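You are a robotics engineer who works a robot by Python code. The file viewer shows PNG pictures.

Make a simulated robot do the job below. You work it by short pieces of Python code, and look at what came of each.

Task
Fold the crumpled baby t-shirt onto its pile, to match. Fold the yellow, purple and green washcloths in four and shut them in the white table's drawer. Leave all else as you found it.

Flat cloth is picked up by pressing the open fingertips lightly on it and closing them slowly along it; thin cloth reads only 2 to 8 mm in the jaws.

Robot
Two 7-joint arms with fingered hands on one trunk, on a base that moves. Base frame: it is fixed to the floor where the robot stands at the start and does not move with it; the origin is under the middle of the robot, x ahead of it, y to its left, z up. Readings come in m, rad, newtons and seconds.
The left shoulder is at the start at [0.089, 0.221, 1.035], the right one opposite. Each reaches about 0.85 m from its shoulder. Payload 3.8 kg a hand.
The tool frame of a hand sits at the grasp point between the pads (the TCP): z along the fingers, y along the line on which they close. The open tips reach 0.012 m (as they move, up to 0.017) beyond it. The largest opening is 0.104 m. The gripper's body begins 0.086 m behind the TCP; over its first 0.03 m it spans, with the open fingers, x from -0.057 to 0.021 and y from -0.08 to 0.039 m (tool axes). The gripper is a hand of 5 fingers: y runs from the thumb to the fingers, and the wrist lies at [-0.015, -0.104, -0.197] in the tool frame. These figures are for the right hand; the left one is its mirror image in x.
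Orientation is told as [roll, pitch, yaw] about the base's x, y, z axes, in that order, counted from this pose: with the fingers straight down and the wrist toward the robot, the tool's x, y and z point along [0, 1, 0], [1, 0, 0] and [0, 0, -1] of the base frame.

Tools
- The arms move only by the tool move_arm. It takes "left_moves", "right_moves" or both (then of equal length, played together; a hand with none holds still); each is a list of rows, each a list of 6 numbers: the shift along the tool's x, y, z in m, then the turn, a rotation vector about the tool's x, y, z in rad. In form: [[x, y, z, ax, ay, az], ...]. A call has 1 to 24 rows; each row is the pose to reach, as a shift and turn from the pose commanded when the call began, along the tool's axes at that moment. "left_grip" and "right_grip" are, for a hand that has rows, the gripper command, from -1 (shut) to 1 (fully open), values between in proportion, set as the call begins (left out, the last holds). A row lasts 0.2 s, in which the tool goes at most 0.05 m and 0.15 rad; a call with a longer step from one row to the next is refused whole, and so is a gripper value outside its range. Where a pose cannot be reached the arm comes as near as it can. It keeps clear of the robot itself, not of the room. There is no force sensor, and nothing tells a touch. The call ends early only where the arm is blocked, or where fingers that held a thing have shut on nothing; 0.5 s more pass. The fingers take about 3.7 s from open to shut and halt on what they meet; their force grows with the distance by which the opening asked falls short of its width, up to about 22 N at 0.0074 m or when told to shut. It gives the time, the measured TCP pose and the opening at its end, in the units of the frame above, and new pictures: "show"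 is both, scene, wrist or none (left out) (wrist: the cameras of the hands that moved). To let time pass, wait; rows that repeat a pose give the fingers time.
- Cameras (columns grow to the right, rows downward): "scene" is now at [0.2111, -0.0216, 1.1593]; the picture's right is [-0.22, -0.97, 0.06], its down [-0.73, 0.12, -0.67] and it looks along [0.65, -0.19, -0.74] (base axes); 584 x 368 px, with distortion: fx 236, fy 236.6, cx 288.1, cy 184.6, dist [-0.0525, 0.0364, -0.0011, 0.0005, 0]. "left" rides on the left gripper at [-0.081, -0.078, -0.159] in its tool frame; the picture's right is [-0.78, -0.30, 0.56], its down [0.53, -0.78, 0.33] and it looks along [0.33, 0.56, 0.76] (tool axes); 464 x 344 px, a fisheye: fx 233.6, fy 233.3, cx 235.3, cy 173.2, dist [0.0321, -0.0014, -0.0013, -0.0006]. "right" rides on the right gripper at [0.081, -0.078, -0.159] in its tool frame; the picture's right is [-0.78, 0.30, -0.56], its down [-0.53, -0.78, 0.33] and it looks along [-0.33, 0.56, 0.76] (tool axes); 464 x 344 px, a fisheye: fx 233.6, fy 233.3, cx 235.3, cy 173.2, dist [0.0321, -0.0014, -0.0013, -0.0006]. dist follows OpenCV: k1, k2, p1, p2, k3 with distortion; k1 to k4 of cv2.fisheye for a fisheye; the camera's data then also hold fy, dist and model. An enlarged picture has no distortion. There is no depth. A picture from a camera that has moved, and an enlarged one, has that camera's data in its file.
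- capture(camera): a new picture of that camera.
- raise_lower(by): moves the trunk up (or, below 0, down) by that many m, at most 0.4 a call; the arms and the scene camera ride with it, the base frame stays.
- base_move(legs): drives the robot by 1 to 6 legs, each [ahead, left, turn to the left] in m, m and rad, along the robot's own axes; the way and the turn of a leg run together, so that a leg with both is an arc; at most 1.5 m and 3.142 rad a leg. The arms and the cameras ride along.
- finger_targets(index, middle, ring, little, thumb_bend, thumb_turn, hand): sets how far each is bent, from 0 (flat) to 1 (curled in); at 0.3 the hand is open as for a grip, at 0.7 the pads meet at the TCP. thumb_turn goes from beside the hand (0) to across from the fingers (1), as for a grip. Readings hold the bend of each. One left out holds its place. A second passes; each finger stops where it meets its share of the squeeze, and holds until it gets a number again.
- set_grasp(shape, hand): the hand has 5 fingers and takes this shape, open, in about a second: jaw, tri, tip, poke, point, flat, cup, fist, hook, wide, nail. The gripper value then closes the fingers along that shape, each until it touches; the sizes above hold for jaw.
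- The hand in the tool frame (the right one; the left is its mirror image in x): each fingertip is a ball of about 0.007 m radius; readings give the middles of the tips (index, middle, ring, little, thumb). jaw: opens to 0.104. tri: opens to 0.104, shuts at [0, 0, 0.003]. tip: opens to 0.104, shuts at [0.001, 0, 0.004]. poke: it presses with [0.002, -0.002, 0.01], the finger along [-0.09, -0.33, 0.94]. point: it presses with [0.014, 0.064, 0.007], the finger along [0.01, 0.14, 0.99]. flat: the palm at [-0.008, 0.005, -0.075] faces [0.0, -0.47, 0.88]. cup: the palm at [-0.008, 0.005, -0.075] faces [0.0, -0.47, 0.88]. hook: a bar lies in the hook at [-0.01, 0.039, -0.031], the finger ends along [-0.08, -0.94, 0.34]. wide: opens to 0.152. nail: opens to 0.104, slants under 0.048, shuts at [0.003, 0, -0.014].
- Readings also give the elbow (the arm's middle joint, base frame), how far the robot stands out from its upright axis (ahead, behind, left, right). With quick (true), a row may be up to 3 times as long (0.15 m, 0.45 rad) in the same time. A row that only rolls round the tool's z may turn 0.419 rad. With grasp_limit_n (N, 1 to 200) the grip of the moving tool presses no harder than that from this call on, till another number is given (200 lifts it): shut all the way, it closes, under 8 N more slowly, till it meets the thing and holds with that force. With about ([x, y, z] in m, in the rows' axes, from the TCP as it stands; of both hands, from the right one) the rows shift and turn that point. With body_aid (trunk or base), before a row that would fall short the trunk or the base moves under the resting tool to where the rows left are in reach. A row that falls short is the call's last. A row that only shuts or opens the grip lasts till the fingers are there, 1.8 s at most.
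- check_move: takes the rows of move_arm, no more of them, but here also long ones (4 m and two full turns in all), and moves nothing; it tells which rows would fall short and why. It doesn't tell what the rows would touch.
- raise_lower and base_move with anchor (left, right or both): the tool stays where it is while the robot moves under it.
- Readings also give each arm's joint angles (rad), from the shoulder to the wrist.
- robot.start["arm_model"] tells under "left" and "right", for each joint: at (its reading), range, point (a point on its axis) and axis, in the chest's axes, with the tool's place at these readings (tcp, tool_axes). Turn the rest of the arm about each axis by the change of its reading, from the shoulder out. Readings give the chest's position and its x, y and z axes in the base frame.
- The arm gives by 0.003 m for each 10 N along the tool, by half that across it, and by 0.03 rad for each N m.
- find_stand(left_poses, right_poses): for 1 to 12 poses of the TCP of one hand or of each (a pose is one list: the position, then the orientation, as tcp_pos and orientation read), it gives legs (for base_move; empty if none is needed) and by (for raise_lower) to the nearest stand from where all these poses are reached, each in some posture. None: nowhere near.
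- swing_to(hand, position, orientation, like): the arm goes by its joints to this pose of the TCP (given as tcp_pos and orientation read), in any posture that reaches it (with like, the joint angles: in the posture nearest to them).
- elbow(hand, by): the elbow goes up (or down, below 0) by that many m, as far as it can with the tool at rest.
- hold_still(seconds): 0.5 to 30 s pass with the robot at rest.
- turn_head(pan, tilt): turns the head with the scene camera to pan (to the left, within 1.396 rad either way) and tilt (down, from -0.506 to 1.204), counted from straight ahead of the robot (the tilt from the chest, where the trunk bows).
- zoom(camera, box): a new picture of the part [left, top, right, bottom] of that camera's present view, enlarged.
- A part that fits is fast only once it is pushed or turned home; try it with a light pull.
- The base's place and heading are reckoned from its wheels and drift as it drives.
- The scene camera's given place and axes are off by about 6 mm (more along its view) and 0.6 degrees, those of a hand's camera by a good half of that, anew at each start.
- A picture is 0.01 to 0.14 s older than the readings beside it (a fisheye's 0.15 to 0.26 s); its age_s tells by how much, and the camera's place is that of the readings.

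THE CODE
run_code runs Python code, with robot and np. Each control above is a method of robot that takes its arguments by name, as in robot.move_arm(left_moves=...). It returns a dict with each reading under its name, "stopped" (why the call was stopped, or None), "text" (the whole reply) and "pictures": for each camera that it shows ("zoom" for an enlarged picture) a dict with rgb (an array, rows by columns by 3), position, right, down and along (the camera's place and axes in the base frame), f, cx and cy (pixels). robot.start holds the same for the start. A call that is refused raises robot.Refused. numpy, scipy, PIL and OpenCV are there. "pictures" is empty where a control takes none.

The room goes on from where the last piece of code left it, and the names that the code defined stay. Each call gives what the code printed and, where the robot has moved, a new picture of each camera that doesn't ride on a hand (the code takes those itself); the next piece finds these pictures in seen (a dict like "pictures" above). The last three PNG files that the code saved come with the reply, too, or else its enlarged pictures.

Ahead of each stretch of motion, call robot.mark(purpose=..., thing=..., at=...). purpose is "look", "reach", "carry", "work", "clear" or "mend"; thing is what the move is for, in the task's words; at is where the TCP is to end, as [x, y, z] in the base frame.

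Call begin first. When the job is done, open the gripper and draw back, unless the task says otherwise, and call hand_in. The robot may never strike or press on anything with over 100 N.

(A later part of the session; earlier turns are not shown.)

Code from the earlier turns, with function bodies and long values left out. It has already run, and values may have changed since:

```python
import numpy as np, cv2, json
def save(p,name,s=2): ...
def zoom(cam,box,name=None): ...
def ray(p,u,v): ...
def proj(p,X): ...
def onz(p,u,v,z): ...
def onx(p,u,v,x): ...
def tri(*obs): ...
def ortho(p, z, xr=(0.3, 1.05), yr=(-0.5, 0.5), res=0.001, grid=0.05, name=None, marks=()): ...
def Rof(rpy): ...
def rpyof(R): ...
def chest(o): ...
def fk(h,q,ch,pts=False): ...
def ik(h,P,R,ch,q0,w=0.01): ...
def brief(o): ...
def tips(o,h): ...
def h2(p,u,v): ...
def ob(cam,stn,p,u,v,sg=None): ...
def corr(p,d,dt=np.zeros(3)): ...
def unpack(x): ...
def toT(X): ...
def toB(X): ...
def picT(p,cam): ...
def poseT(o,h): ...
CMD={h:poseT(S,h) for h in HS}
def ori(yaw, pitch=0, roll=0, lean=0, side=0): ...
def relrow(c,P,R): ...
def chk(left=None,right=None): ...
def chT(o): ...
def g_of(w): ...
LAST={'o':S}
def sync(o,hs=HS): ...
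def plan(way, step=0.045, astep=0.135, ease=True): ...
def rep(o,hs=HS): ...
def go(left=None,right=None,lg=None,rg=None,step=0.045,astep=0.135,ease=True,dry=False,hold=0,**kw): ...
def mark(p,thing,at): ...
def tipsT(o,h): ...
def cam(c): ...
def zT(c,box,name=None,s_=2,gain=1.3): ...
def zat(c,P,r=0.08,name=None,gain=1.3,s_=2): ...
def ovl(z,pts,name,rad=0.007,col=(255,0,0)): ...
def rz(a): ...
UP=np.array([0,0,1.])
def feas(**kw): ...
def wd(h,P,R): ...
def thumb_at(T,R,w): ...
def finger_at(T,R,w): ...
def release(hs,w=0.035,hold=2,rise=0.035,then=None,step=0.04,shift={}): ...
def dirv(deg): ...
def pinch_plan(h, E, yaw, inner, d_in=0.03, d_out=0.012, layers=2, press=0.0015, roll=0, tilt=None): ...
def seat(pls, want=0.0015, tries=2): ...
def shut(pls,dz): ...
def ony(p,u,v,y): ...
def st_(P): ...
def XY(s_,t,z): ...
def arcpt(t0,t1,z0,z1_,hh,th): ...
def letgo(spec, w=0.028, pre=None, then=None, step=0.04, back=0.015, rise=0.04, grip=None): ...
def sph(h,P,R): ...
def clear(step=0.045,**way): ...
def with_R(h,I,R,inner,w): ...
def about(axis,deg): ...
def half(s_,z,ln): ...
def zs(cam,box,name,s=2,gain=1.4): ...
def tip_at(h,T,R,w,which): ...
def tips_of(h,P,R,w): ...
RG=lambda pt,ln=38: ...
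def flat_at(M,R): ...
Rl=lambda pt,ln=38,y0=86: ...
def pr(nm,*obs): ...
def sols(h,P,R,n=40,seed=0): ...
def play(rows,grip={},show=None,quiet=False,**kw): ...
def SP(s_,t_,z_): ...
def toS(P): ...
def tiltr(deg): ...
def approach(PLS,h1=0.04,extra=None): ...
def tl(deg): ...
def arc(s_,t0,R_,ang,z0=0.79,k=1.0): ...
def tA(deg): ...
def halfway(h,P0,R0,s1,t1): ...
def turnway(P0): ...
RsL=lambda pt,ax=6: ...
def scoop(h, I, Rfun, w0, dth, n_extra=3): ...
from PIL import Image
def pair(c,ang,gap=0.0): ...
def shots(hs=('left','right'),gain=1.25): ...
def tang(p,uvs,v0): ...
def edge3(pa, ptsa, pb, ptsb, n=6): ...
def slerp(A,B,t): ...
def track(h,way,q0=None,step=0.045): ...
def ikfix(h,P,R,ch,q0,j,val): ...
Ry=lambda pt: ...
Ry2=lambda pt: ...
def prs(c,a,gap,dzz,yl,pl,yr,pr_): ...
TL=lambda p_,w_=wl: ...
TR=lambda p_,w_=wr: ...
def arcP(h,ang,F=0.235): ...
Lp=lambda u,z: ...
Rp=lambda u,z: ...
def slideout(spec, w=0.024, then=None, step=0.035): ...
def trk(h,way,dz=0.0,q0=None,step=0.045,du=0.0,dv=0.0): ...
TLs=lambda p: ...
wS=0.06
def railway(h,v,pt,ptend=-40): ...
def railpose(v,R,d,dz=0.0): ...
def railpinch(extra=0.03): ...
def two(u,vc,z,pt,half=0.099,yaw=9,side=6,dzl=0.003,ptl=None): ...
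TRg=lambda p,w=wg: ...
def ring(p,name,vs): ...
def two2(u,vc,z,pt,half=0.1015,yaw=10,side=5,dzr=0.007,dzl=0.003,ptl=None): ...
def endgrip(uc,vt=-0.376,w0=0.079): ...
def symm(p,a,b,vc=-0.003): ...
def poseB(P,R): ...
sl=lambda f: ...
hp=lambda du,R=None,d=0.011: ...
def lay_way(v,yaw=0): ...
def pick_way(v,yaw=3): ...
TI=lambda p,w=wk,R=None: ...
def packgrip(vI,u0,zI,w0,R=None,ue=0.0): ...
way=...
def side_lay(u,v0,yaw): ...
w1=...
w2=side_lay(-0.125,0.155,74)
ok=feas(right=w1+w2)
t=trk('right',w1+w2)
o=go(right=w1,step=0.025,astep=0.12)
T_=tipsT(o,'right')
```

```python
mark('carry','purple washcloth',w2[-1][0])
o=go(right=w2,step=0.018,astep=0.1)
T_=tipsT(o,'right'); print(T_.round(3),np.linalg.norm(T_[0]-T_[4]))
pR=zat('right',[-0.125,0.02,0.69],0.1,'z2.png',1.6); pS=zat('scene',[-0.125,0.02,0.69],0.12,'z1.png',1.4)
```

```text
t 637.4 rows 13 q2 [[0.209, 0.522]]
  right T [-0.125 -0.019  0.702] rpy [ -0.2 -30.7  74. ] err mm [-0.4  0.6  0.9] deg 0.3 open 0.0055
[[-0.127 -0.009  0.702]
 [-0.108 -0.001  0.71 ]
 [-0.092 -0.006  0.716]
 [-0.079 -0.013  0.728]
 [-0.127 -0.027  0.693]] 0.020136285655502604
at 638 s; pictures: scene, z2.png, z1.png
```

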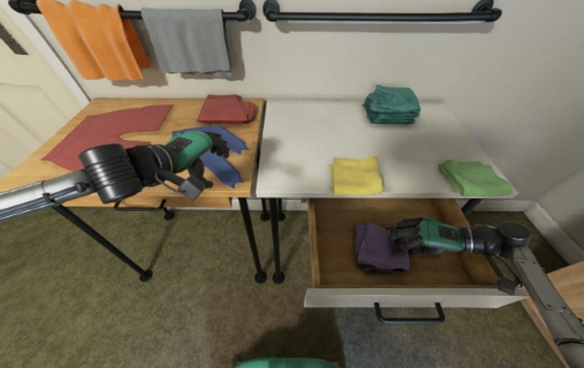

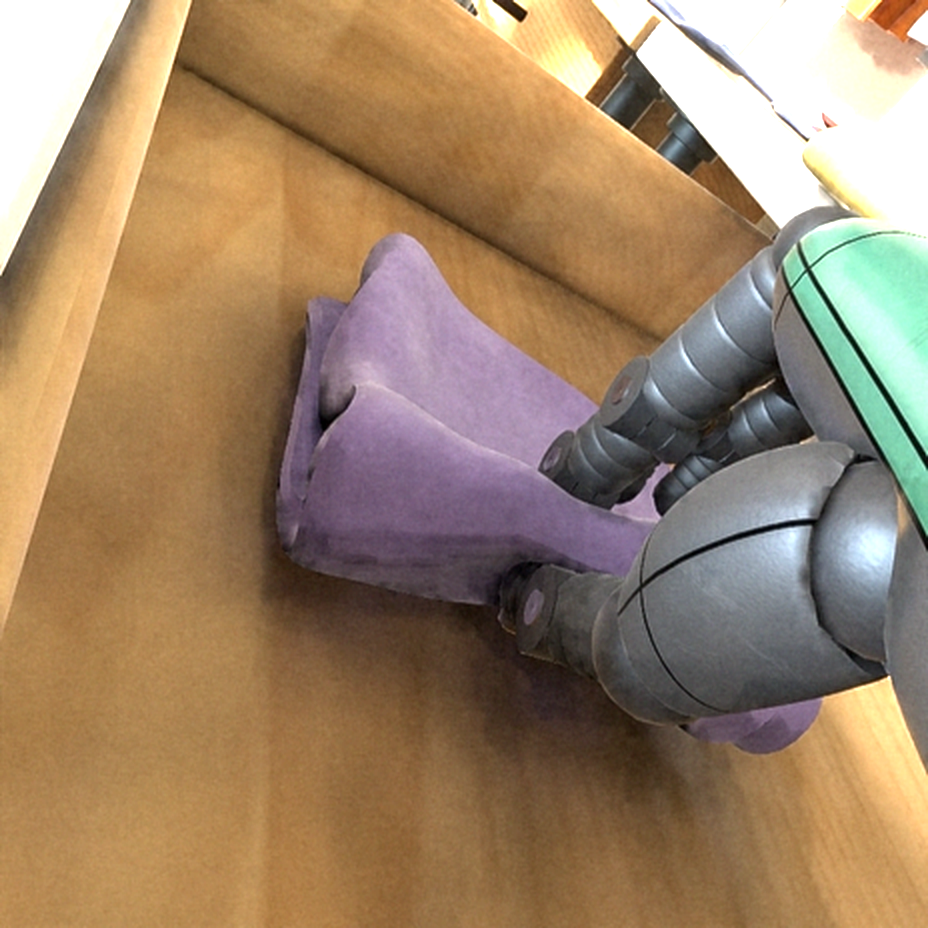

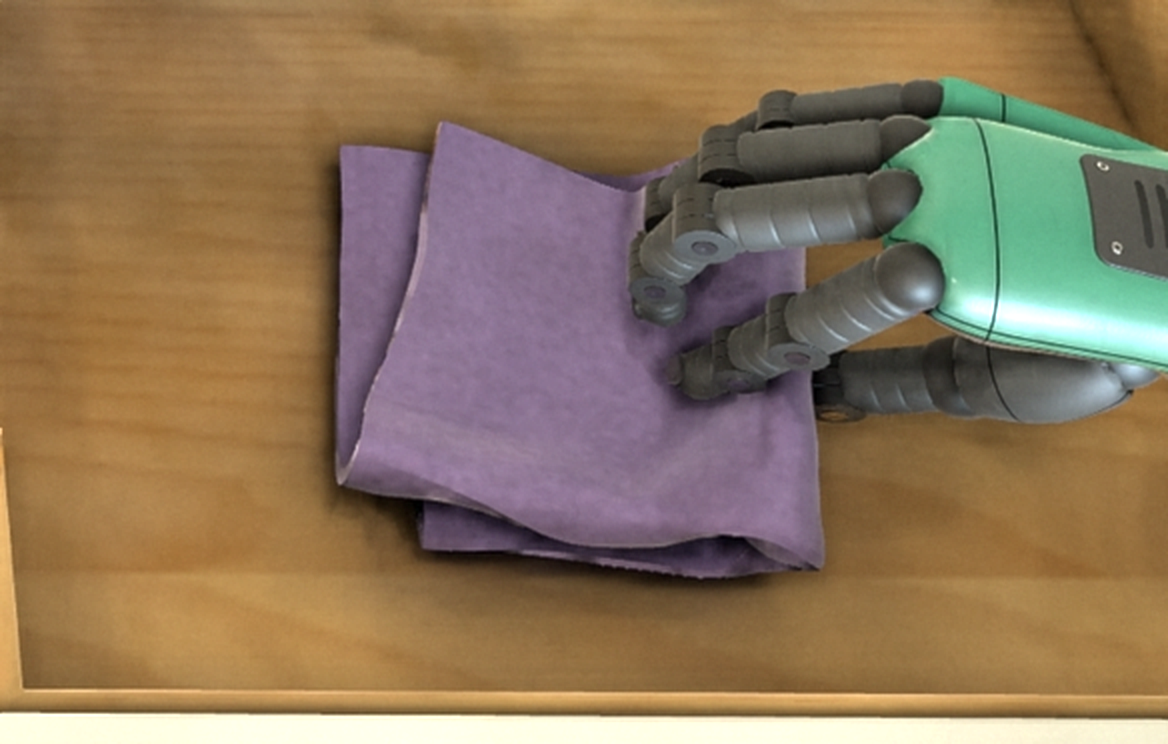

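```python
def out_right(w=0.034,w0=0.005):
    P,R=CMD['right']; y=R[:,1]; d=-np.array([y[0],y[1],0]); d/=np.linalg.norm(d)
    r_=[(P+y*min(w-w0,0.0056*i)/2,R) for i in range(1,5)]; Q=P+y*(w-w0)/2
    r_+=[(Q+d*a+UP*b,R) for a,b in ((0.008,-0.002),(0.022,0.0),(0.036,0.008),(0.044,0.024),(0.042,0.045))]
    return r_
rows=out_right(); assert chk(right=rows).startswith('every')
mark('clear','purple washcloth',rows[-1][0])
o=play({'right':rows},{'right':0.034})
pR=zat('right',[-0.125,0.02,0.69],0.1,'z2.png',1.6); pS=zat('scene',[-0.125,0.02,0.69],0.12,'z1.png',1.4)
```

```text
t 640.0 rows 9 q2 [[0.161, 0.593]]
  right T [-0.133 -0.047  0.754] rpy [ -0.2 -30.7  74. ] err mm [-0.3  1.   0.4] deg 0.3 open 0.0349
at 640 s; pictures: scene, z2.png, z1.png
```

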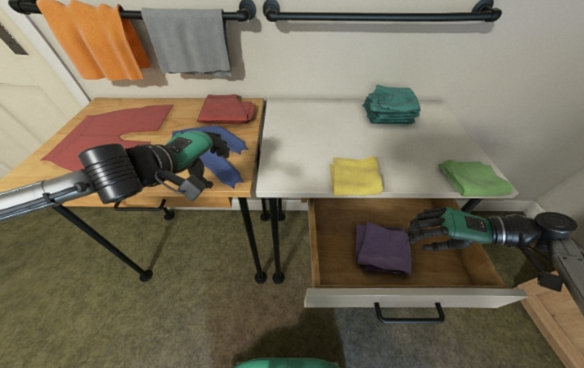

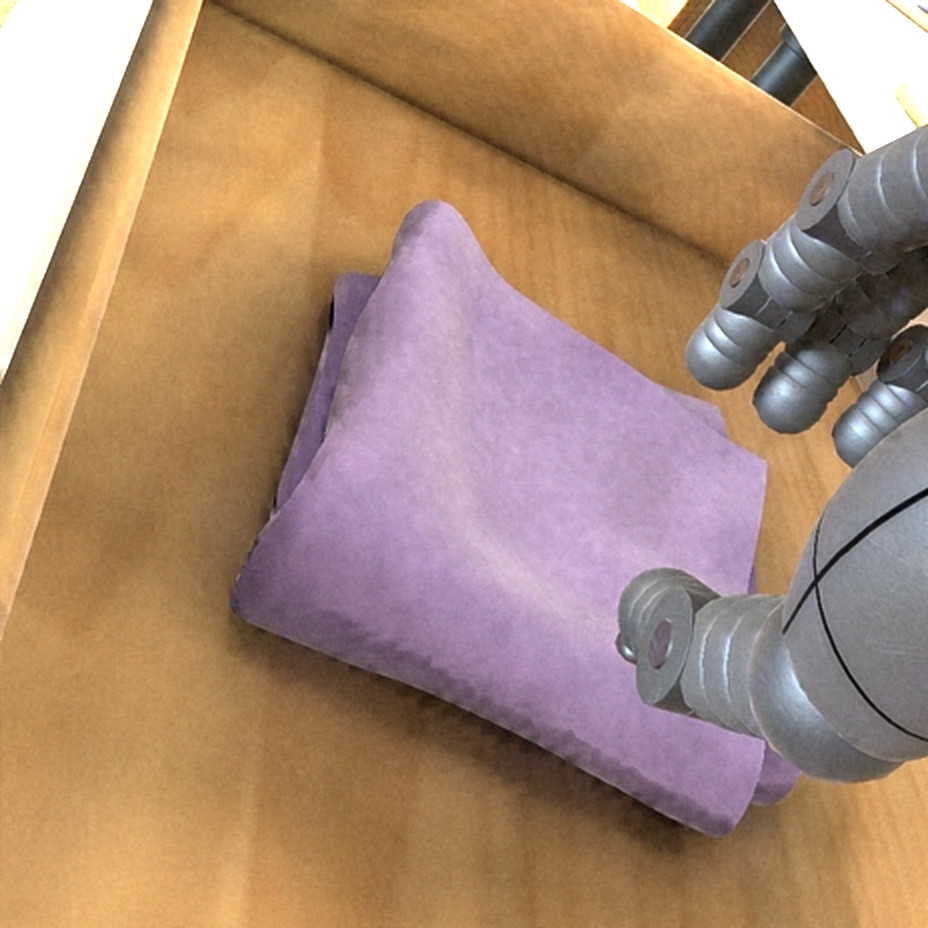

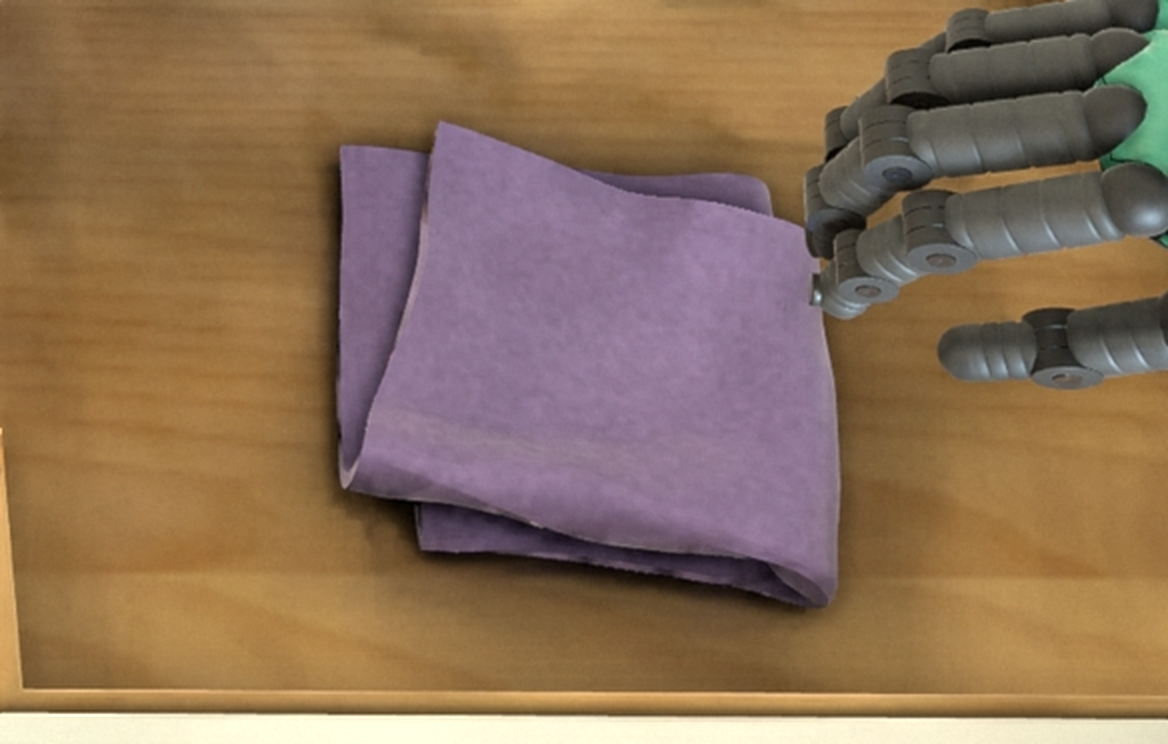

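```python
pr('bottom tube',(pR,338,278),(pS,420,548)); pr('l3 far',(pR,720,408),(pS,340,146)); pr('top far',(pR,767,462),(pS,440,122)); pr('top tube',(pR,425,215),(pS,347,480)); pr('F2 near',(pR,235,605),(pS,826,603))
print([ony(pR,*q,0.2).round(3) for q in [(215,3),(470,135),(720,265)]],[onz(pS,*q,0.69).round(3) for q in [(765,182),(812,235)]])
zP=0.6965
w1=[(np.array([-0.14,-0.005,0.752]),ori(82,-14,lean=8)),(np.array([-0.145,0.015,0.722]),ori(88,0,lean=15)),(np.array([-0.145,0.015,zP+0.003]),ori(88,0,lean=15))]
w2=[(np.array([-0.112,-0.05,zP]),ori(87,0,lean=20)),(np.array([-0.075,-0.10,zP]),ori(86,0,lean=25)),(np.array([-0.043,-0.122,zP]),ori(85,0,lean=28))]
ok=feas(right=w1+w2); t=trk('right',w1+w2); print(ok,t[:,7].max().round(4),'qmin',t[:,:7].min(0).round(2),'qmax',t[:,:7].max(0).round(2))
for w in (w1[-1],w2[-1]): print(sph('right',*w)[0].round(3).tolist(), sph('right',*w)[1])
```

```text
bottom tube [-0.168  0.073  0.673] [2.3 2.3]
l3 far [-0.038  0.072  0.681] [2.7 2.7]
top far [-0.036  0.041  0.69 ] [2.2 2.2]
top tube [-0.152  0.095  0.688] [4. 4.]
F2 near [-0.186 -0.037  0.677] [1.7 1.7]
[array([-0.21 ,  0.2  ,  0.668]), array([-0.112,  0.2  ,  0.667]), array([0.018, 0.2  , 0.666])] [array([-0.06 , -0.056,  0.69 ]), array([-0.079, -0.065,  0.69 ])]
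True 0.0 qmin [ 0.01  0.59  0.01  1.2   1.25 -1.56 -2.09] qmax [ 0.33  0.64  0.2   1.84  1.71 -1.28 -1.53]
[[-0.143, 0.015, 0.705], [-0.138, 0.044, 0.748], [-0.153, 0.019, 0.801], [-0.166, -0.035, 0.828], [-0.185, -0.089, 0.893], [-0.269, -0.06, 0.837], [-0.232, -0.074, 0.857], [-0.159, -0.03, 0.747]] [0.018 0.032 0.04  0.042 0.058 0.028 0.02  0.022]
[[-0.043, -0.122, 0.702], [-0.046, -0.094, 0.746], [-0.074, -0.119, 0.793], [-0.095, -0.173, 0.816], [-0.13, -0.227, 0.873], [-0.198, -0.193, 0.801], [-0.167, -0.208, 0.829], [-0.07, -0.167, 0.739]] [0.018 0.032 0.04  0.042 0.058 0.028 0.02  0.022]
at 640 s; pictures: scene
```

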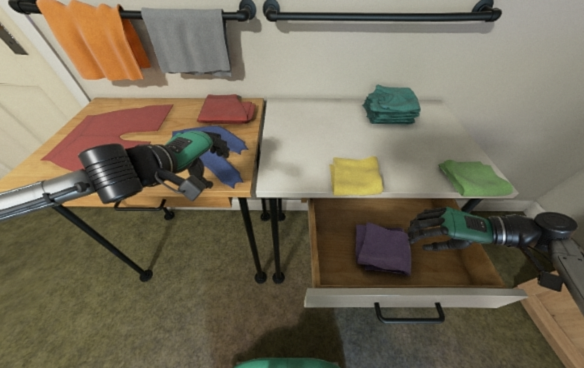

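```python
shots(('right',))
ps=cam('scene'); Image.fromarray(ps['rgb']).resize((1168,736),Image.LANCZOS).save('scene.png')
rep(LAST['o']); print(tipsT(LAST['o'],'right').round(3)); print(LAST['o']['right_joint angles'])
```

```text
  left T [-0.033  0.43   0.907] rpy [ -0.1 -21.8 -20.6] err mm [ 0.3  2.3 -0.3] deg 0.1 open 0.0596
  right T [-0.133 -0.047  0.754] rpy [ -0.2 -30.7  74. ] err mm [-0.3  1.   0.4] deg 0.3 open 0.0349
[[-0.133 -0.023  0.763]
 [-0.116 -0.029  0.762]
 [-0.102 -0.036  0.766]
 [-0.088 -0.044  0.777]
 [-0.139 -0.067  0.738]]
[0.161, 0.593, 0.222, 1.344, 1.751, -1.588, -1.632]
at 640 s; pictures: right.png, scene.png
```

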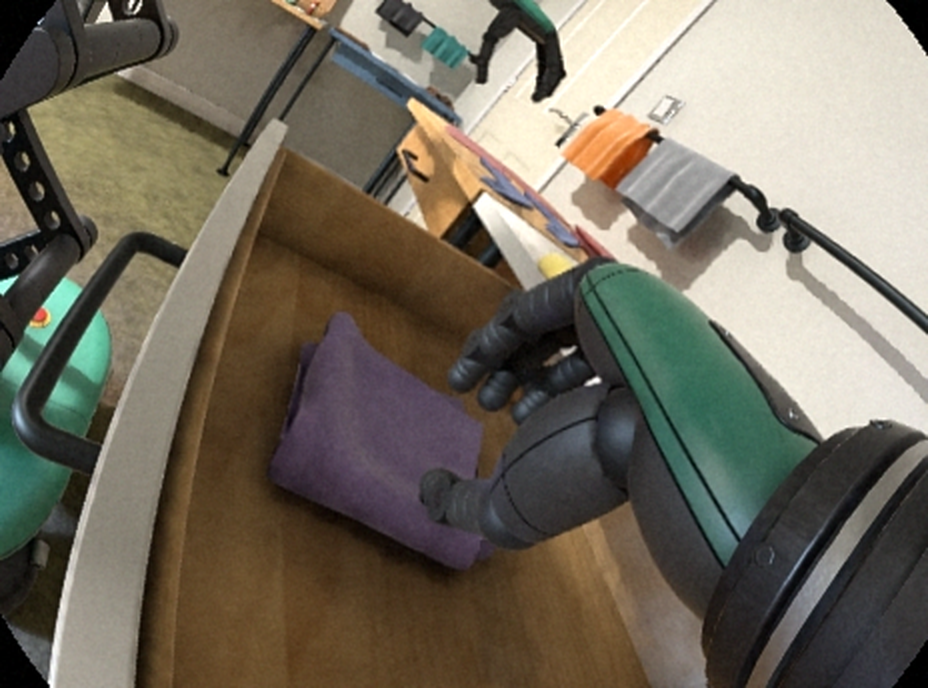

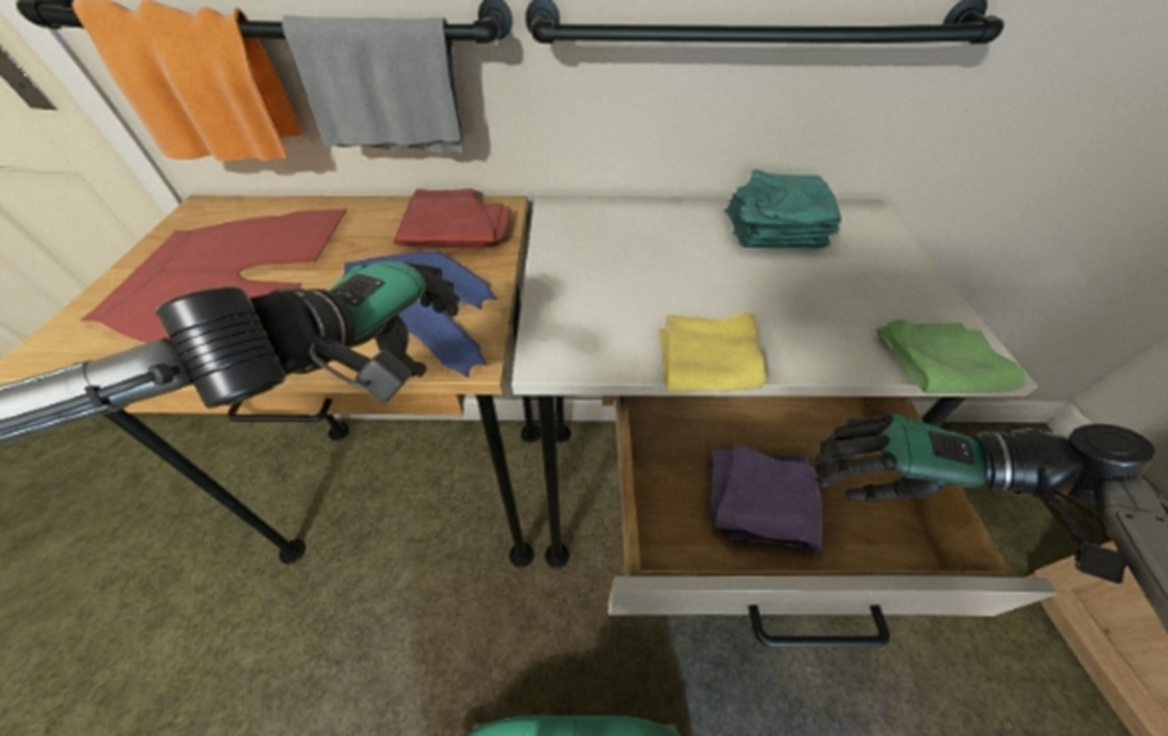

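```python
assert feas(right=w1+w2)
mark('reach','purple washcloth',w1[-1][0])
o=go(right=w1,rg=wS,step=0.03)
print(tipsT(o,'right').round(3))
shots(('right',))
```

```text
t 641.8 rows 7 q2 [[0.007, 0.616]]
  right T [-0.145  0.016  0.7  ] rpy [-15.   -0.5  87.9] err mm [0.  1.1 0.5] deg 0.2 open 0.0588
[[-0.148  0.053  0.695]
 [-0.132  0.053  0.7  ]
 [-0.116  0.051  0.708]
 [-0.107  0.053  0.723]
 [-0.146 -0.022  0.697]]
at 642 s; pictures: scene, right.png
```

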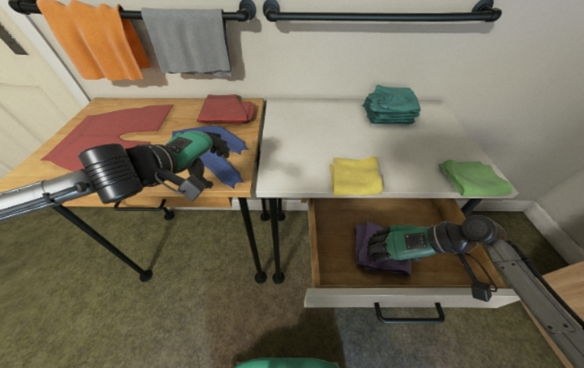

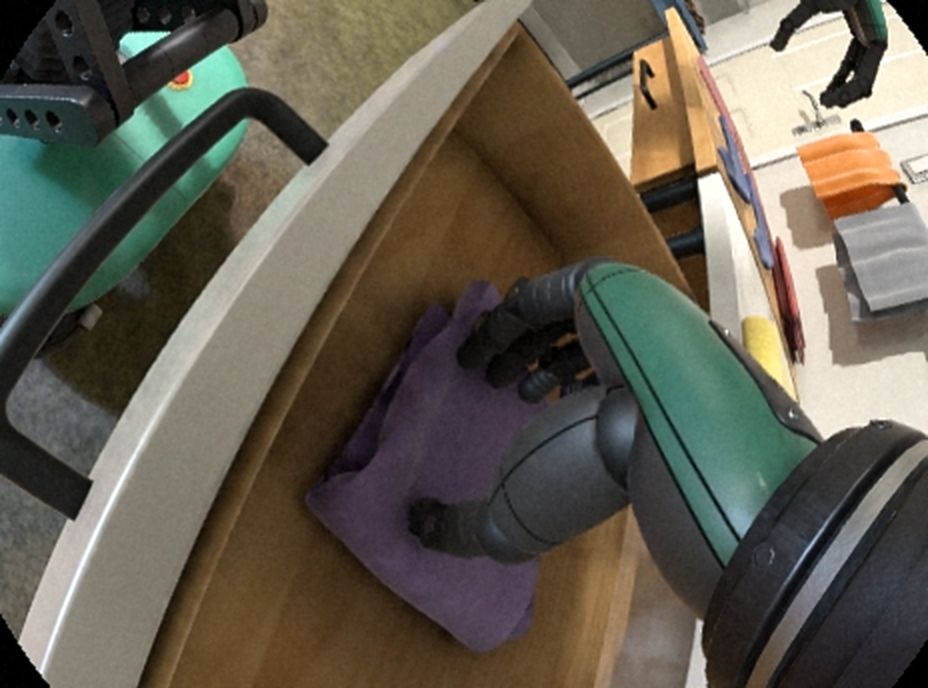

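```python
mark('work','purple washcloth',[-0.145,0.015,0.693])
o=go(right=[(np.array([-0.145,0.015,0.693]),CMD['right'][1])],step=0.01)
print(tipsT(o,'right').round(3))
shots(('right',))
```

```text
t 642.2 rows 1 q2 [[0.009, 0.611]]
  right T [-0.145  0.016  0.694] rpy [-15.   -0.6  87.9] err mm [0.2 0.8 1.5] deg 0.2 open 0.0589
[[-0.148  0.053  0.689]
 [-0.132  0.053  0.694]
 [-0.116  0.051  0.703]
 [-0.107  0.053  0.718]
 [-0.146 -0.022  0.692]]
at 642 s; pictures: scene, right.png
```

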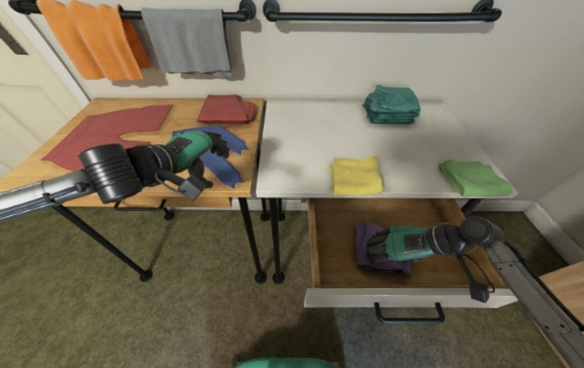

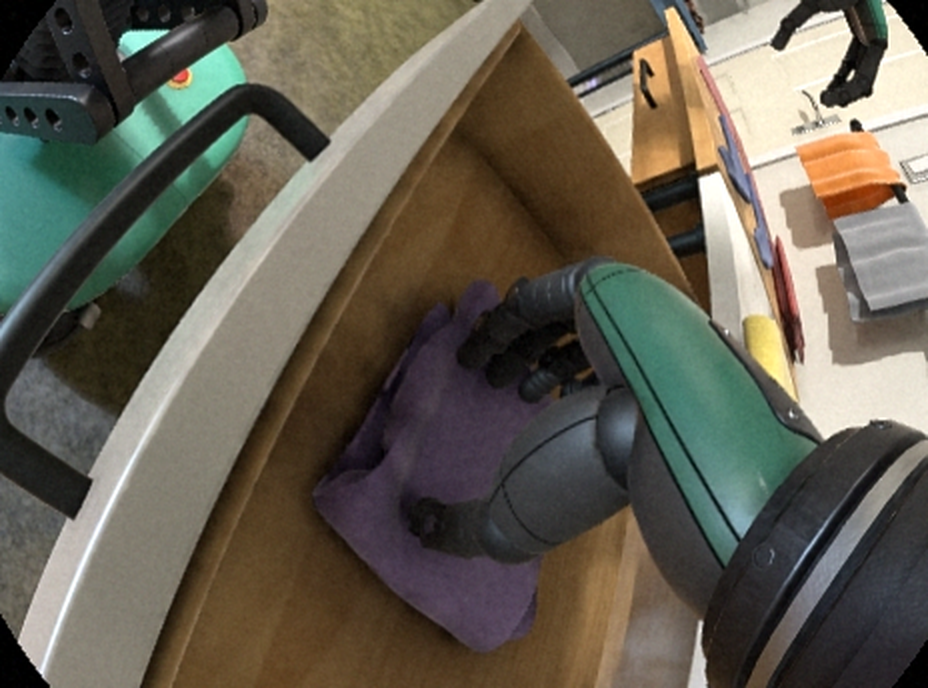

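```python
w2=[(np.array([-0.112,-0.05,0.6928]),ori(87,0,lean=20)),(np.array([-0.075,-0.097,0.6932]),ori(86,0,lean=25)),(np.array([-0.043,-0.117,0.6935]),ori(85,0,lean=28))]
assert feas(right=w2)
mark('carry','purple washcloth',w2[-1][0])
o=go(right=w2[:1],step=0.018)
ps=cam('scene'); Image.fromarray(ps['rgb']).resize((1168,736),Image.LANCZOS).save('scene.png')
shots(('right',))
```

```text
t 643.9 rows 6 q2 [[0.072, 0.644]]
  right T [-0.112 -0.049  0.695] rpy [-20.   -0.9  87.2] err mm [-0.3  1.3  1.9] deg 0.1 open 0.0596
at 644 s; pictures: scene, scene.png, right.png
```

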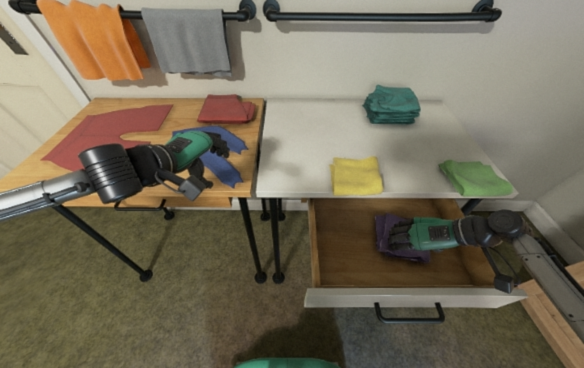

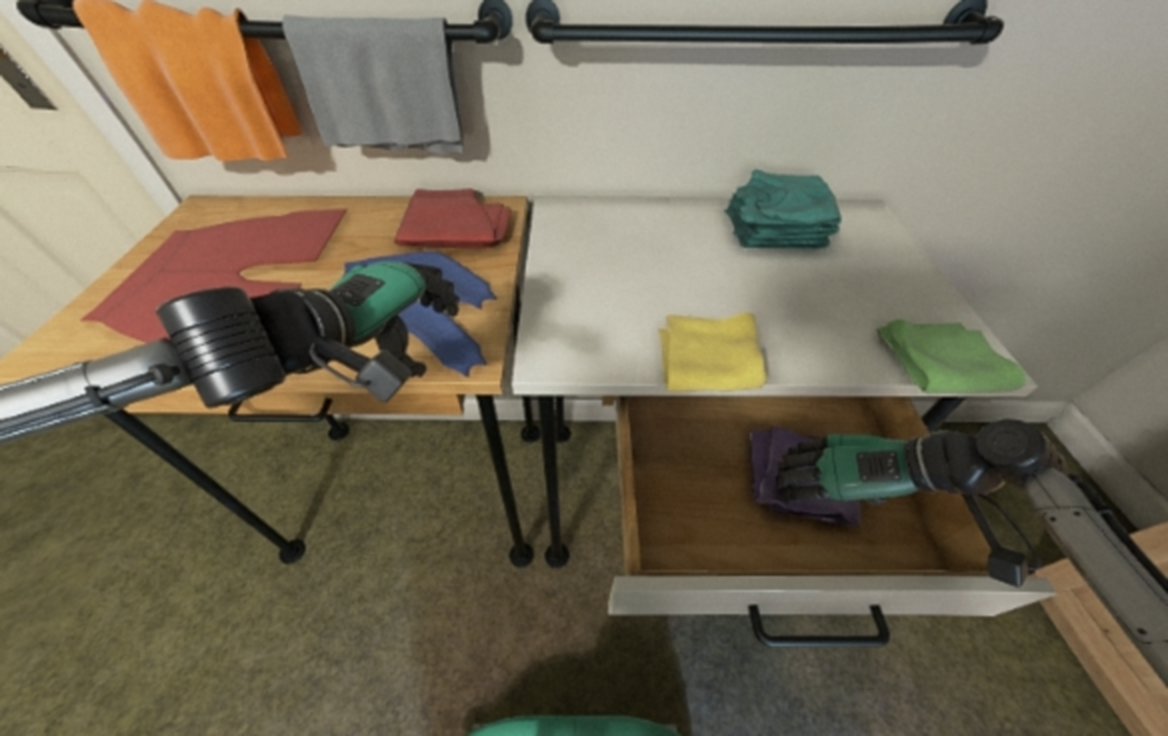

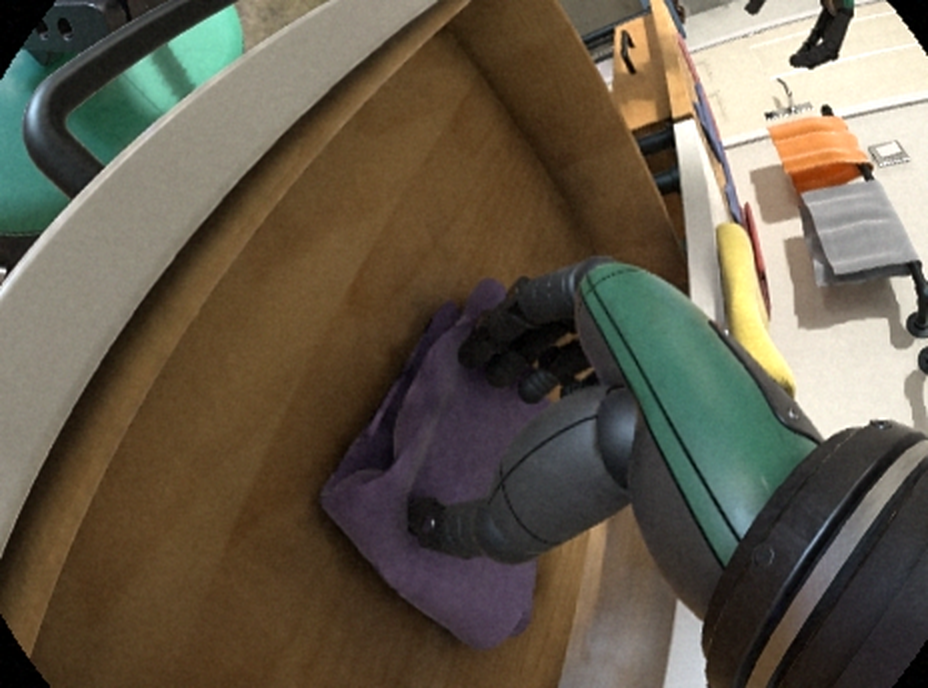

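```python
p=cam('right')
for nm,(x,y) in dict(FR=(323,497),BR=(490,645),BR2=(530,615),FL=(490,283),FL2=(445,305)).items():
    print(nm,onz(p,x/2,y/2,0.69).round(3),onz(p,x/2,y/2,0.675).round(3))
for nm,(x,y) in dict(BL=(752,432),FL=(752,500),FR=(858,522),wallR=(935,500),wallR2=(962,572)).items():
    print(nm,onz(ps,x/2,y/2,0.68).round(3))
zat('scene',[-0.1,-0.15,0.68],0.15,'z1.png',1.6)
```

```text
FR [-0.16  -0.099  0.69 ] [-0.15  -0.096  0.675]
BR [-0.048 -0.131  0.69 ] [-0.024 -0.132  0.675]
BR2 [-0.017 -0.112  0.69 ] [ 0.01  -0.11   0.675]
FL [-0.118  0.027  0.69 ] [-0.102  0.046  0.675]
FL2 [-0.14  -0.005  0.69 ] [-0.127  0.009  0.675]
BL [-0.011  0.007  0.68 ]
FL [-0.12   0.034  0.68 ]
FR [-0.153 -0.1    0.68 ]
wallR [-0.123 -0.218  0.68 ]
wallR2 [-0.217 -0.203  0.68 ]
at 644 s; pictures: z1.png
```

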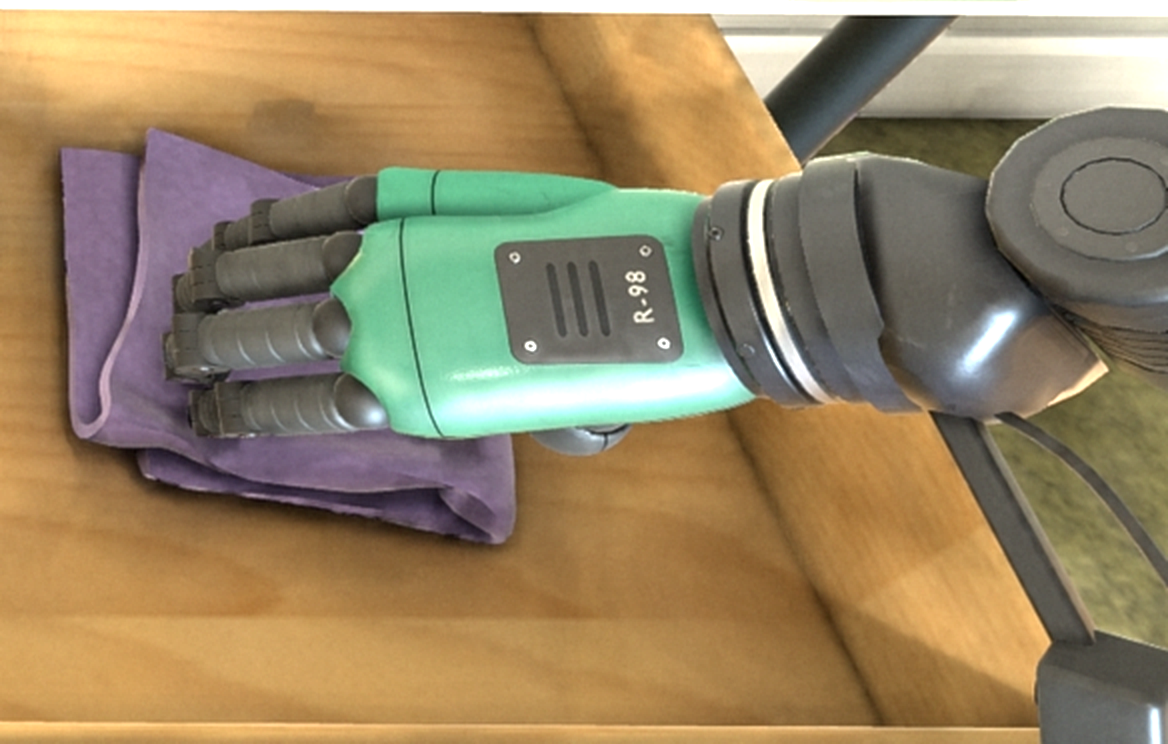

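```python
for yw in (96,92,89):
    w3=[(np.array([-0.078,-0.097,0.6932]),ori((87+yw)/2,0,lean=25)),(np.array([-0.046,-0.12,0.6935]),ori(yw,0,lean=28))]
    print(yw,feas(right=w3)); print(trk('right',w3)[-1].round(2))
```

```text
96 True
[ 0.38  0.66 -0.02  1.17  1.39 -1.34 -2.21  0.    0.  ]
92 True
[ 0.36  0.65  0.01  1.18  1.4  -1.31 -2.16  0.    0.  ]
89 True
[ 0.34  0.64  0.03  1.19  1.41 -1.29 -2.13  0.    0.  ]
at 644 s; pictures: scene
```

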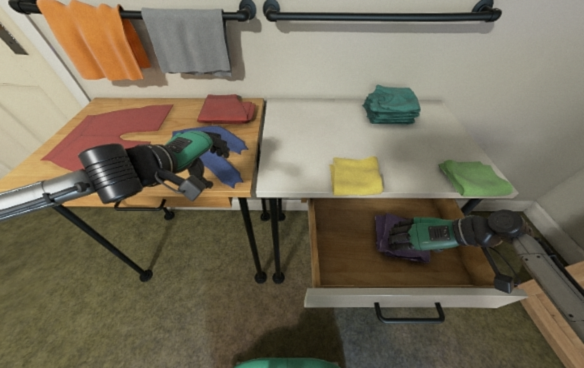

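```python
w3=[(np.array([-0.078,-0.097,0.6932]),ori(92,0,lean=25)),(np.array([-0.046,-0.12,0.6935]),ori(96,0,lean=28))]
o=go(right=w3,step=0.018)
p=cam('right'); shots(('right',),1.5)
zat('scene',[-0.05,-0.15,0.68],0.15,'z1.png',1.6)
```

```text
t 645.8 rows 7 q2 [[0.382, 0.665]]
  right T [-0.046 -0.119  0.695] rpy [-27.6   2.7  95.2] err mm [-0.3  1.4  1.5] deg 0.3 open 0.0364
at 646 s; pictures: scene, right.png, z1.png
```

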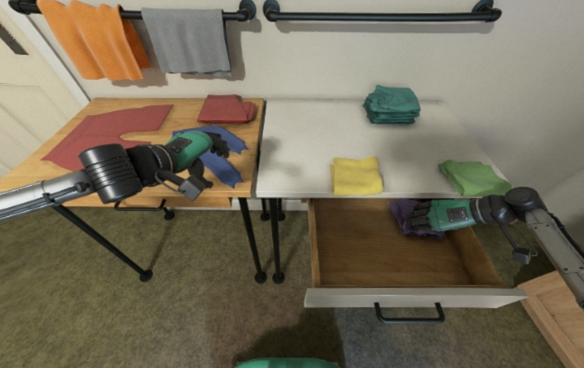

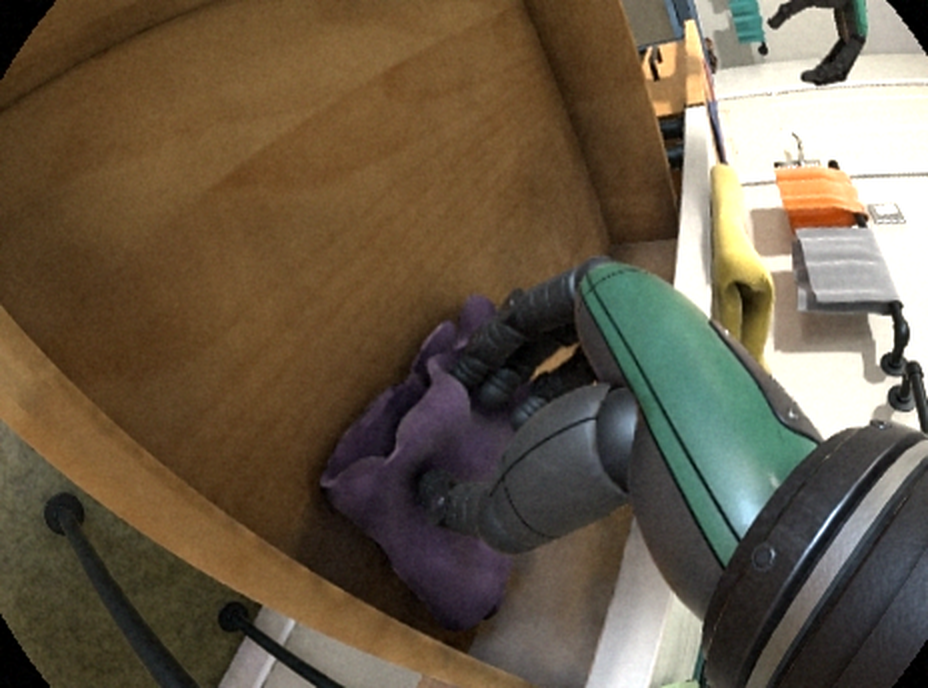

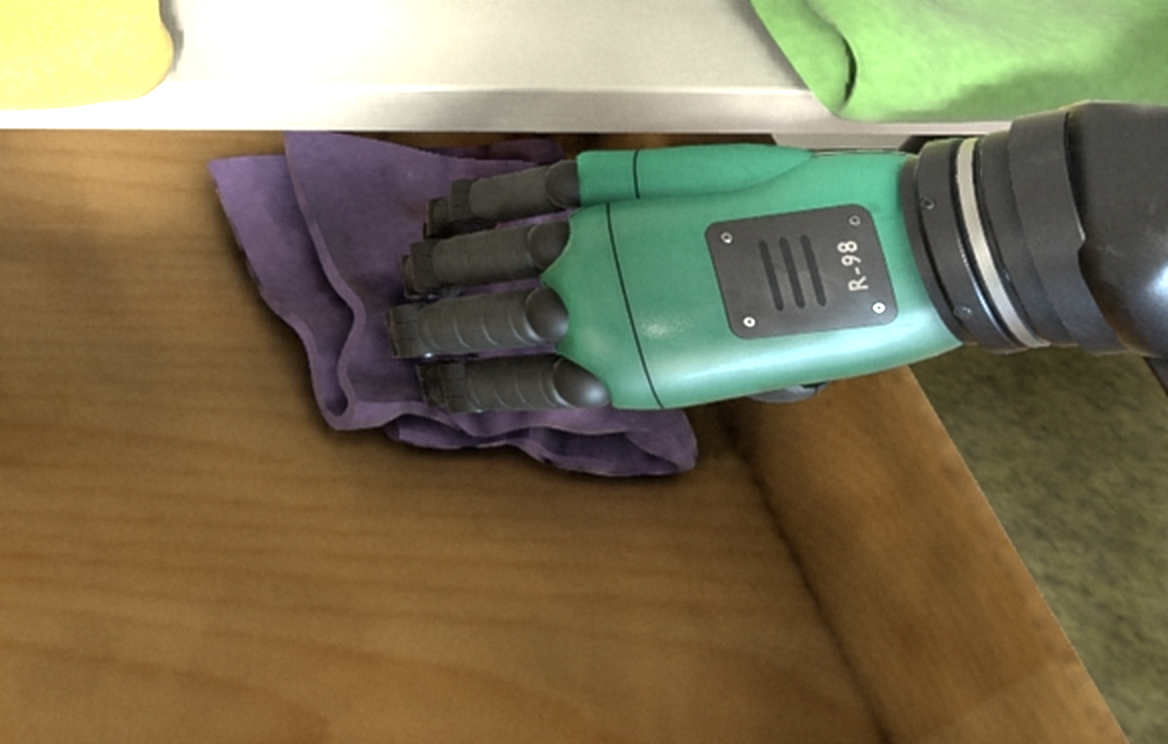

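```python
print(o['text']); print(tipsT(o,'right').round(3))
P,R=poseT(o,'right'); print(((tipsT(o,'right')-P)@R).round(4))
zat('right',[-0.03,-0.12,0.69],0.11,'z2.png',1.8)
```

```text
time_s: 645.8
left_tcp_pos: [0.3436, 0.3718, 0.9068]
left_orientation: [-0.002, -0.382, -0.098]
left_opening: 0.0596
left_shape: jaw
left_bend: [0.47, 0.47, 0.47, 0.47, 0.47, 1.0]
left_fingertips: [[-0.0059, 0.0369, 0.0043], [0.0107, 0.0378, 0.004], [0.0281, 0.0384, 0.0004], [0.0436, 0.0397, -0.0121], [0.0003, -0.0374, 0.003]]
left_joint angles: [1.056, 1.223, -1.19, 2.215, 0.45, -0.747, 1.0]
left_elbow: [-0.0898, 0.5948, 1.0821]
right_tcp_pos: [0.4734, -0.1615, 0.695]
right_orientation: [-0.482, 0.047, 1.923]
right_opening: 0.0364
right_shape: jaw
right_bend: [0.56, 0.56, 0.61, 0.6, 0.56, 1.0]
right_fingertips: [[0.0056, 0.0244, 0.0048], [-0.0104, 0.0251, 0.0044], [-0.0278, 0.0203, -0.0001], [-0.0425, 0.0219, -0.0119], [0.0002, -0.0269, 0.0034]]
right_joint angles: [0.382, 0.665, -0.023, 1.176, 1.391, -1.339, -2.192]
right_elbow: [0.1079, -0.2699, 0.933]
right joints allow a turn about the tool's z of: [2.094, -1.745]
trunk travel left (down, up): [-0.227, 0.229]
robot x, y, heading: [-0.1242, 0.0841, 0.246]
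stands out: [0.58, 0.36, 0.56, 0.56]
chest position: [-0.1112, 0.088, 1.1542]
chest axes: [[0.9595, 0.2455, -0.1383], [-0.2479, 0.9688, -0.0002], [0.1339, 0.0345, 0.9904]]
head pan, tilt: [0.0, 0.721]
[[-0.051 -0.095  0.687]
 [-0.037 -0.093  0.695]
 [-0.024 -0.096  0.707]
 [-0.016 -0.092  0.724]
 [-0.042 -0.145  0.693]]
[[ 0.006  0.024  0.005]
 [-0.01   0.025  0.004]
 [-0.028  0.02  -0.   ]
 [-0.043  0.022 -0.012]
 [ 0.    -0.027  0.003]]
at 646 s; pictures: z2.png
```

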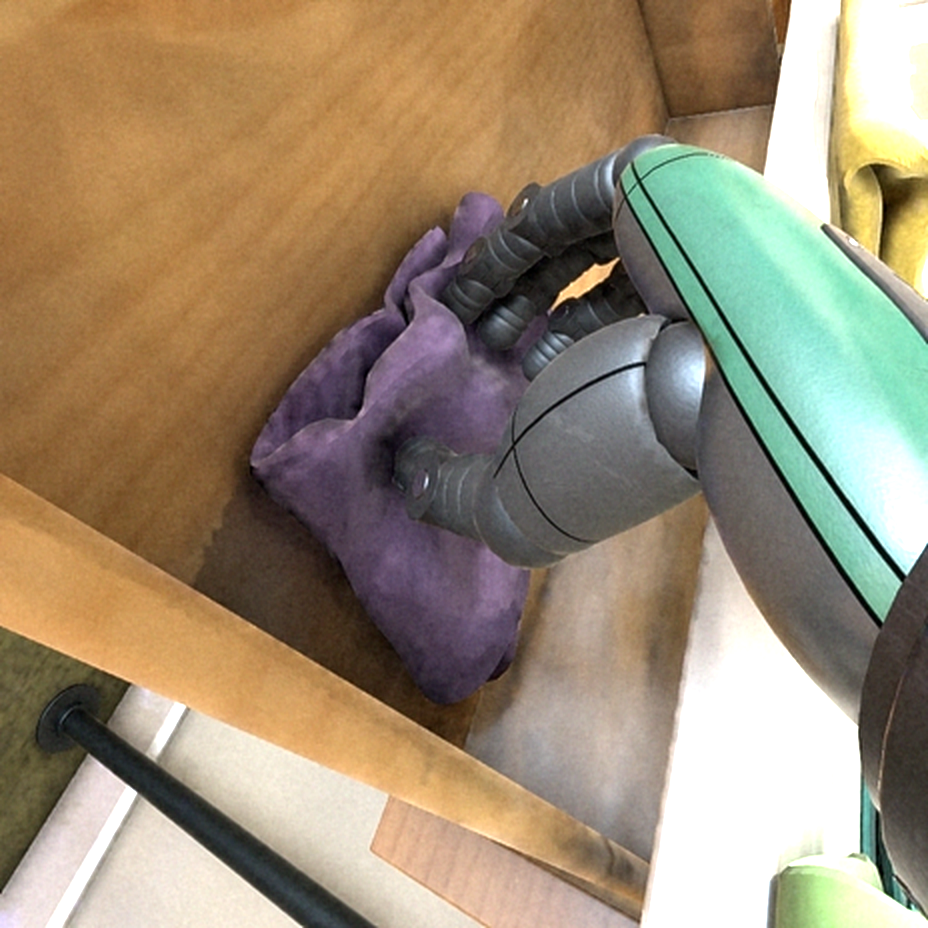

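```python
mark('mend','purple washcloth',CMD['right'][0])
P,R=CMD['right']
o=play({'right':[(P+np.array([0,0.001,0.0003]),R)]*4},{'right':0.064},grasp_limit_n=200)
print(tipsT(o,'right').round(3))
zat('right',[-0.03,-0.12,0.69],0.11,'z2.png',1.8)
zat('scene',[-0.05,-0.15,0.68],0.15,'z1.png',1.6)
```

```text
t 647.2 rows 4 q2 [[0.379, 0.665]]
  right T [-0.046 -0.119  0.695] rpy [-27.6   2.8  95.1] err mm [-0.3  0.2  1.7] deg 0.4 open 0.0652
[[-0.053 -0.078  0.687]
 [-0.038 -0.079  0.695]
 [-0.025 -0.076  0.706]
 [-0.017 -0.073  0.724]
 [-0.042 -0.158  0.694]]
at 647 s; pictures: scene, z2.png, z1.png
```

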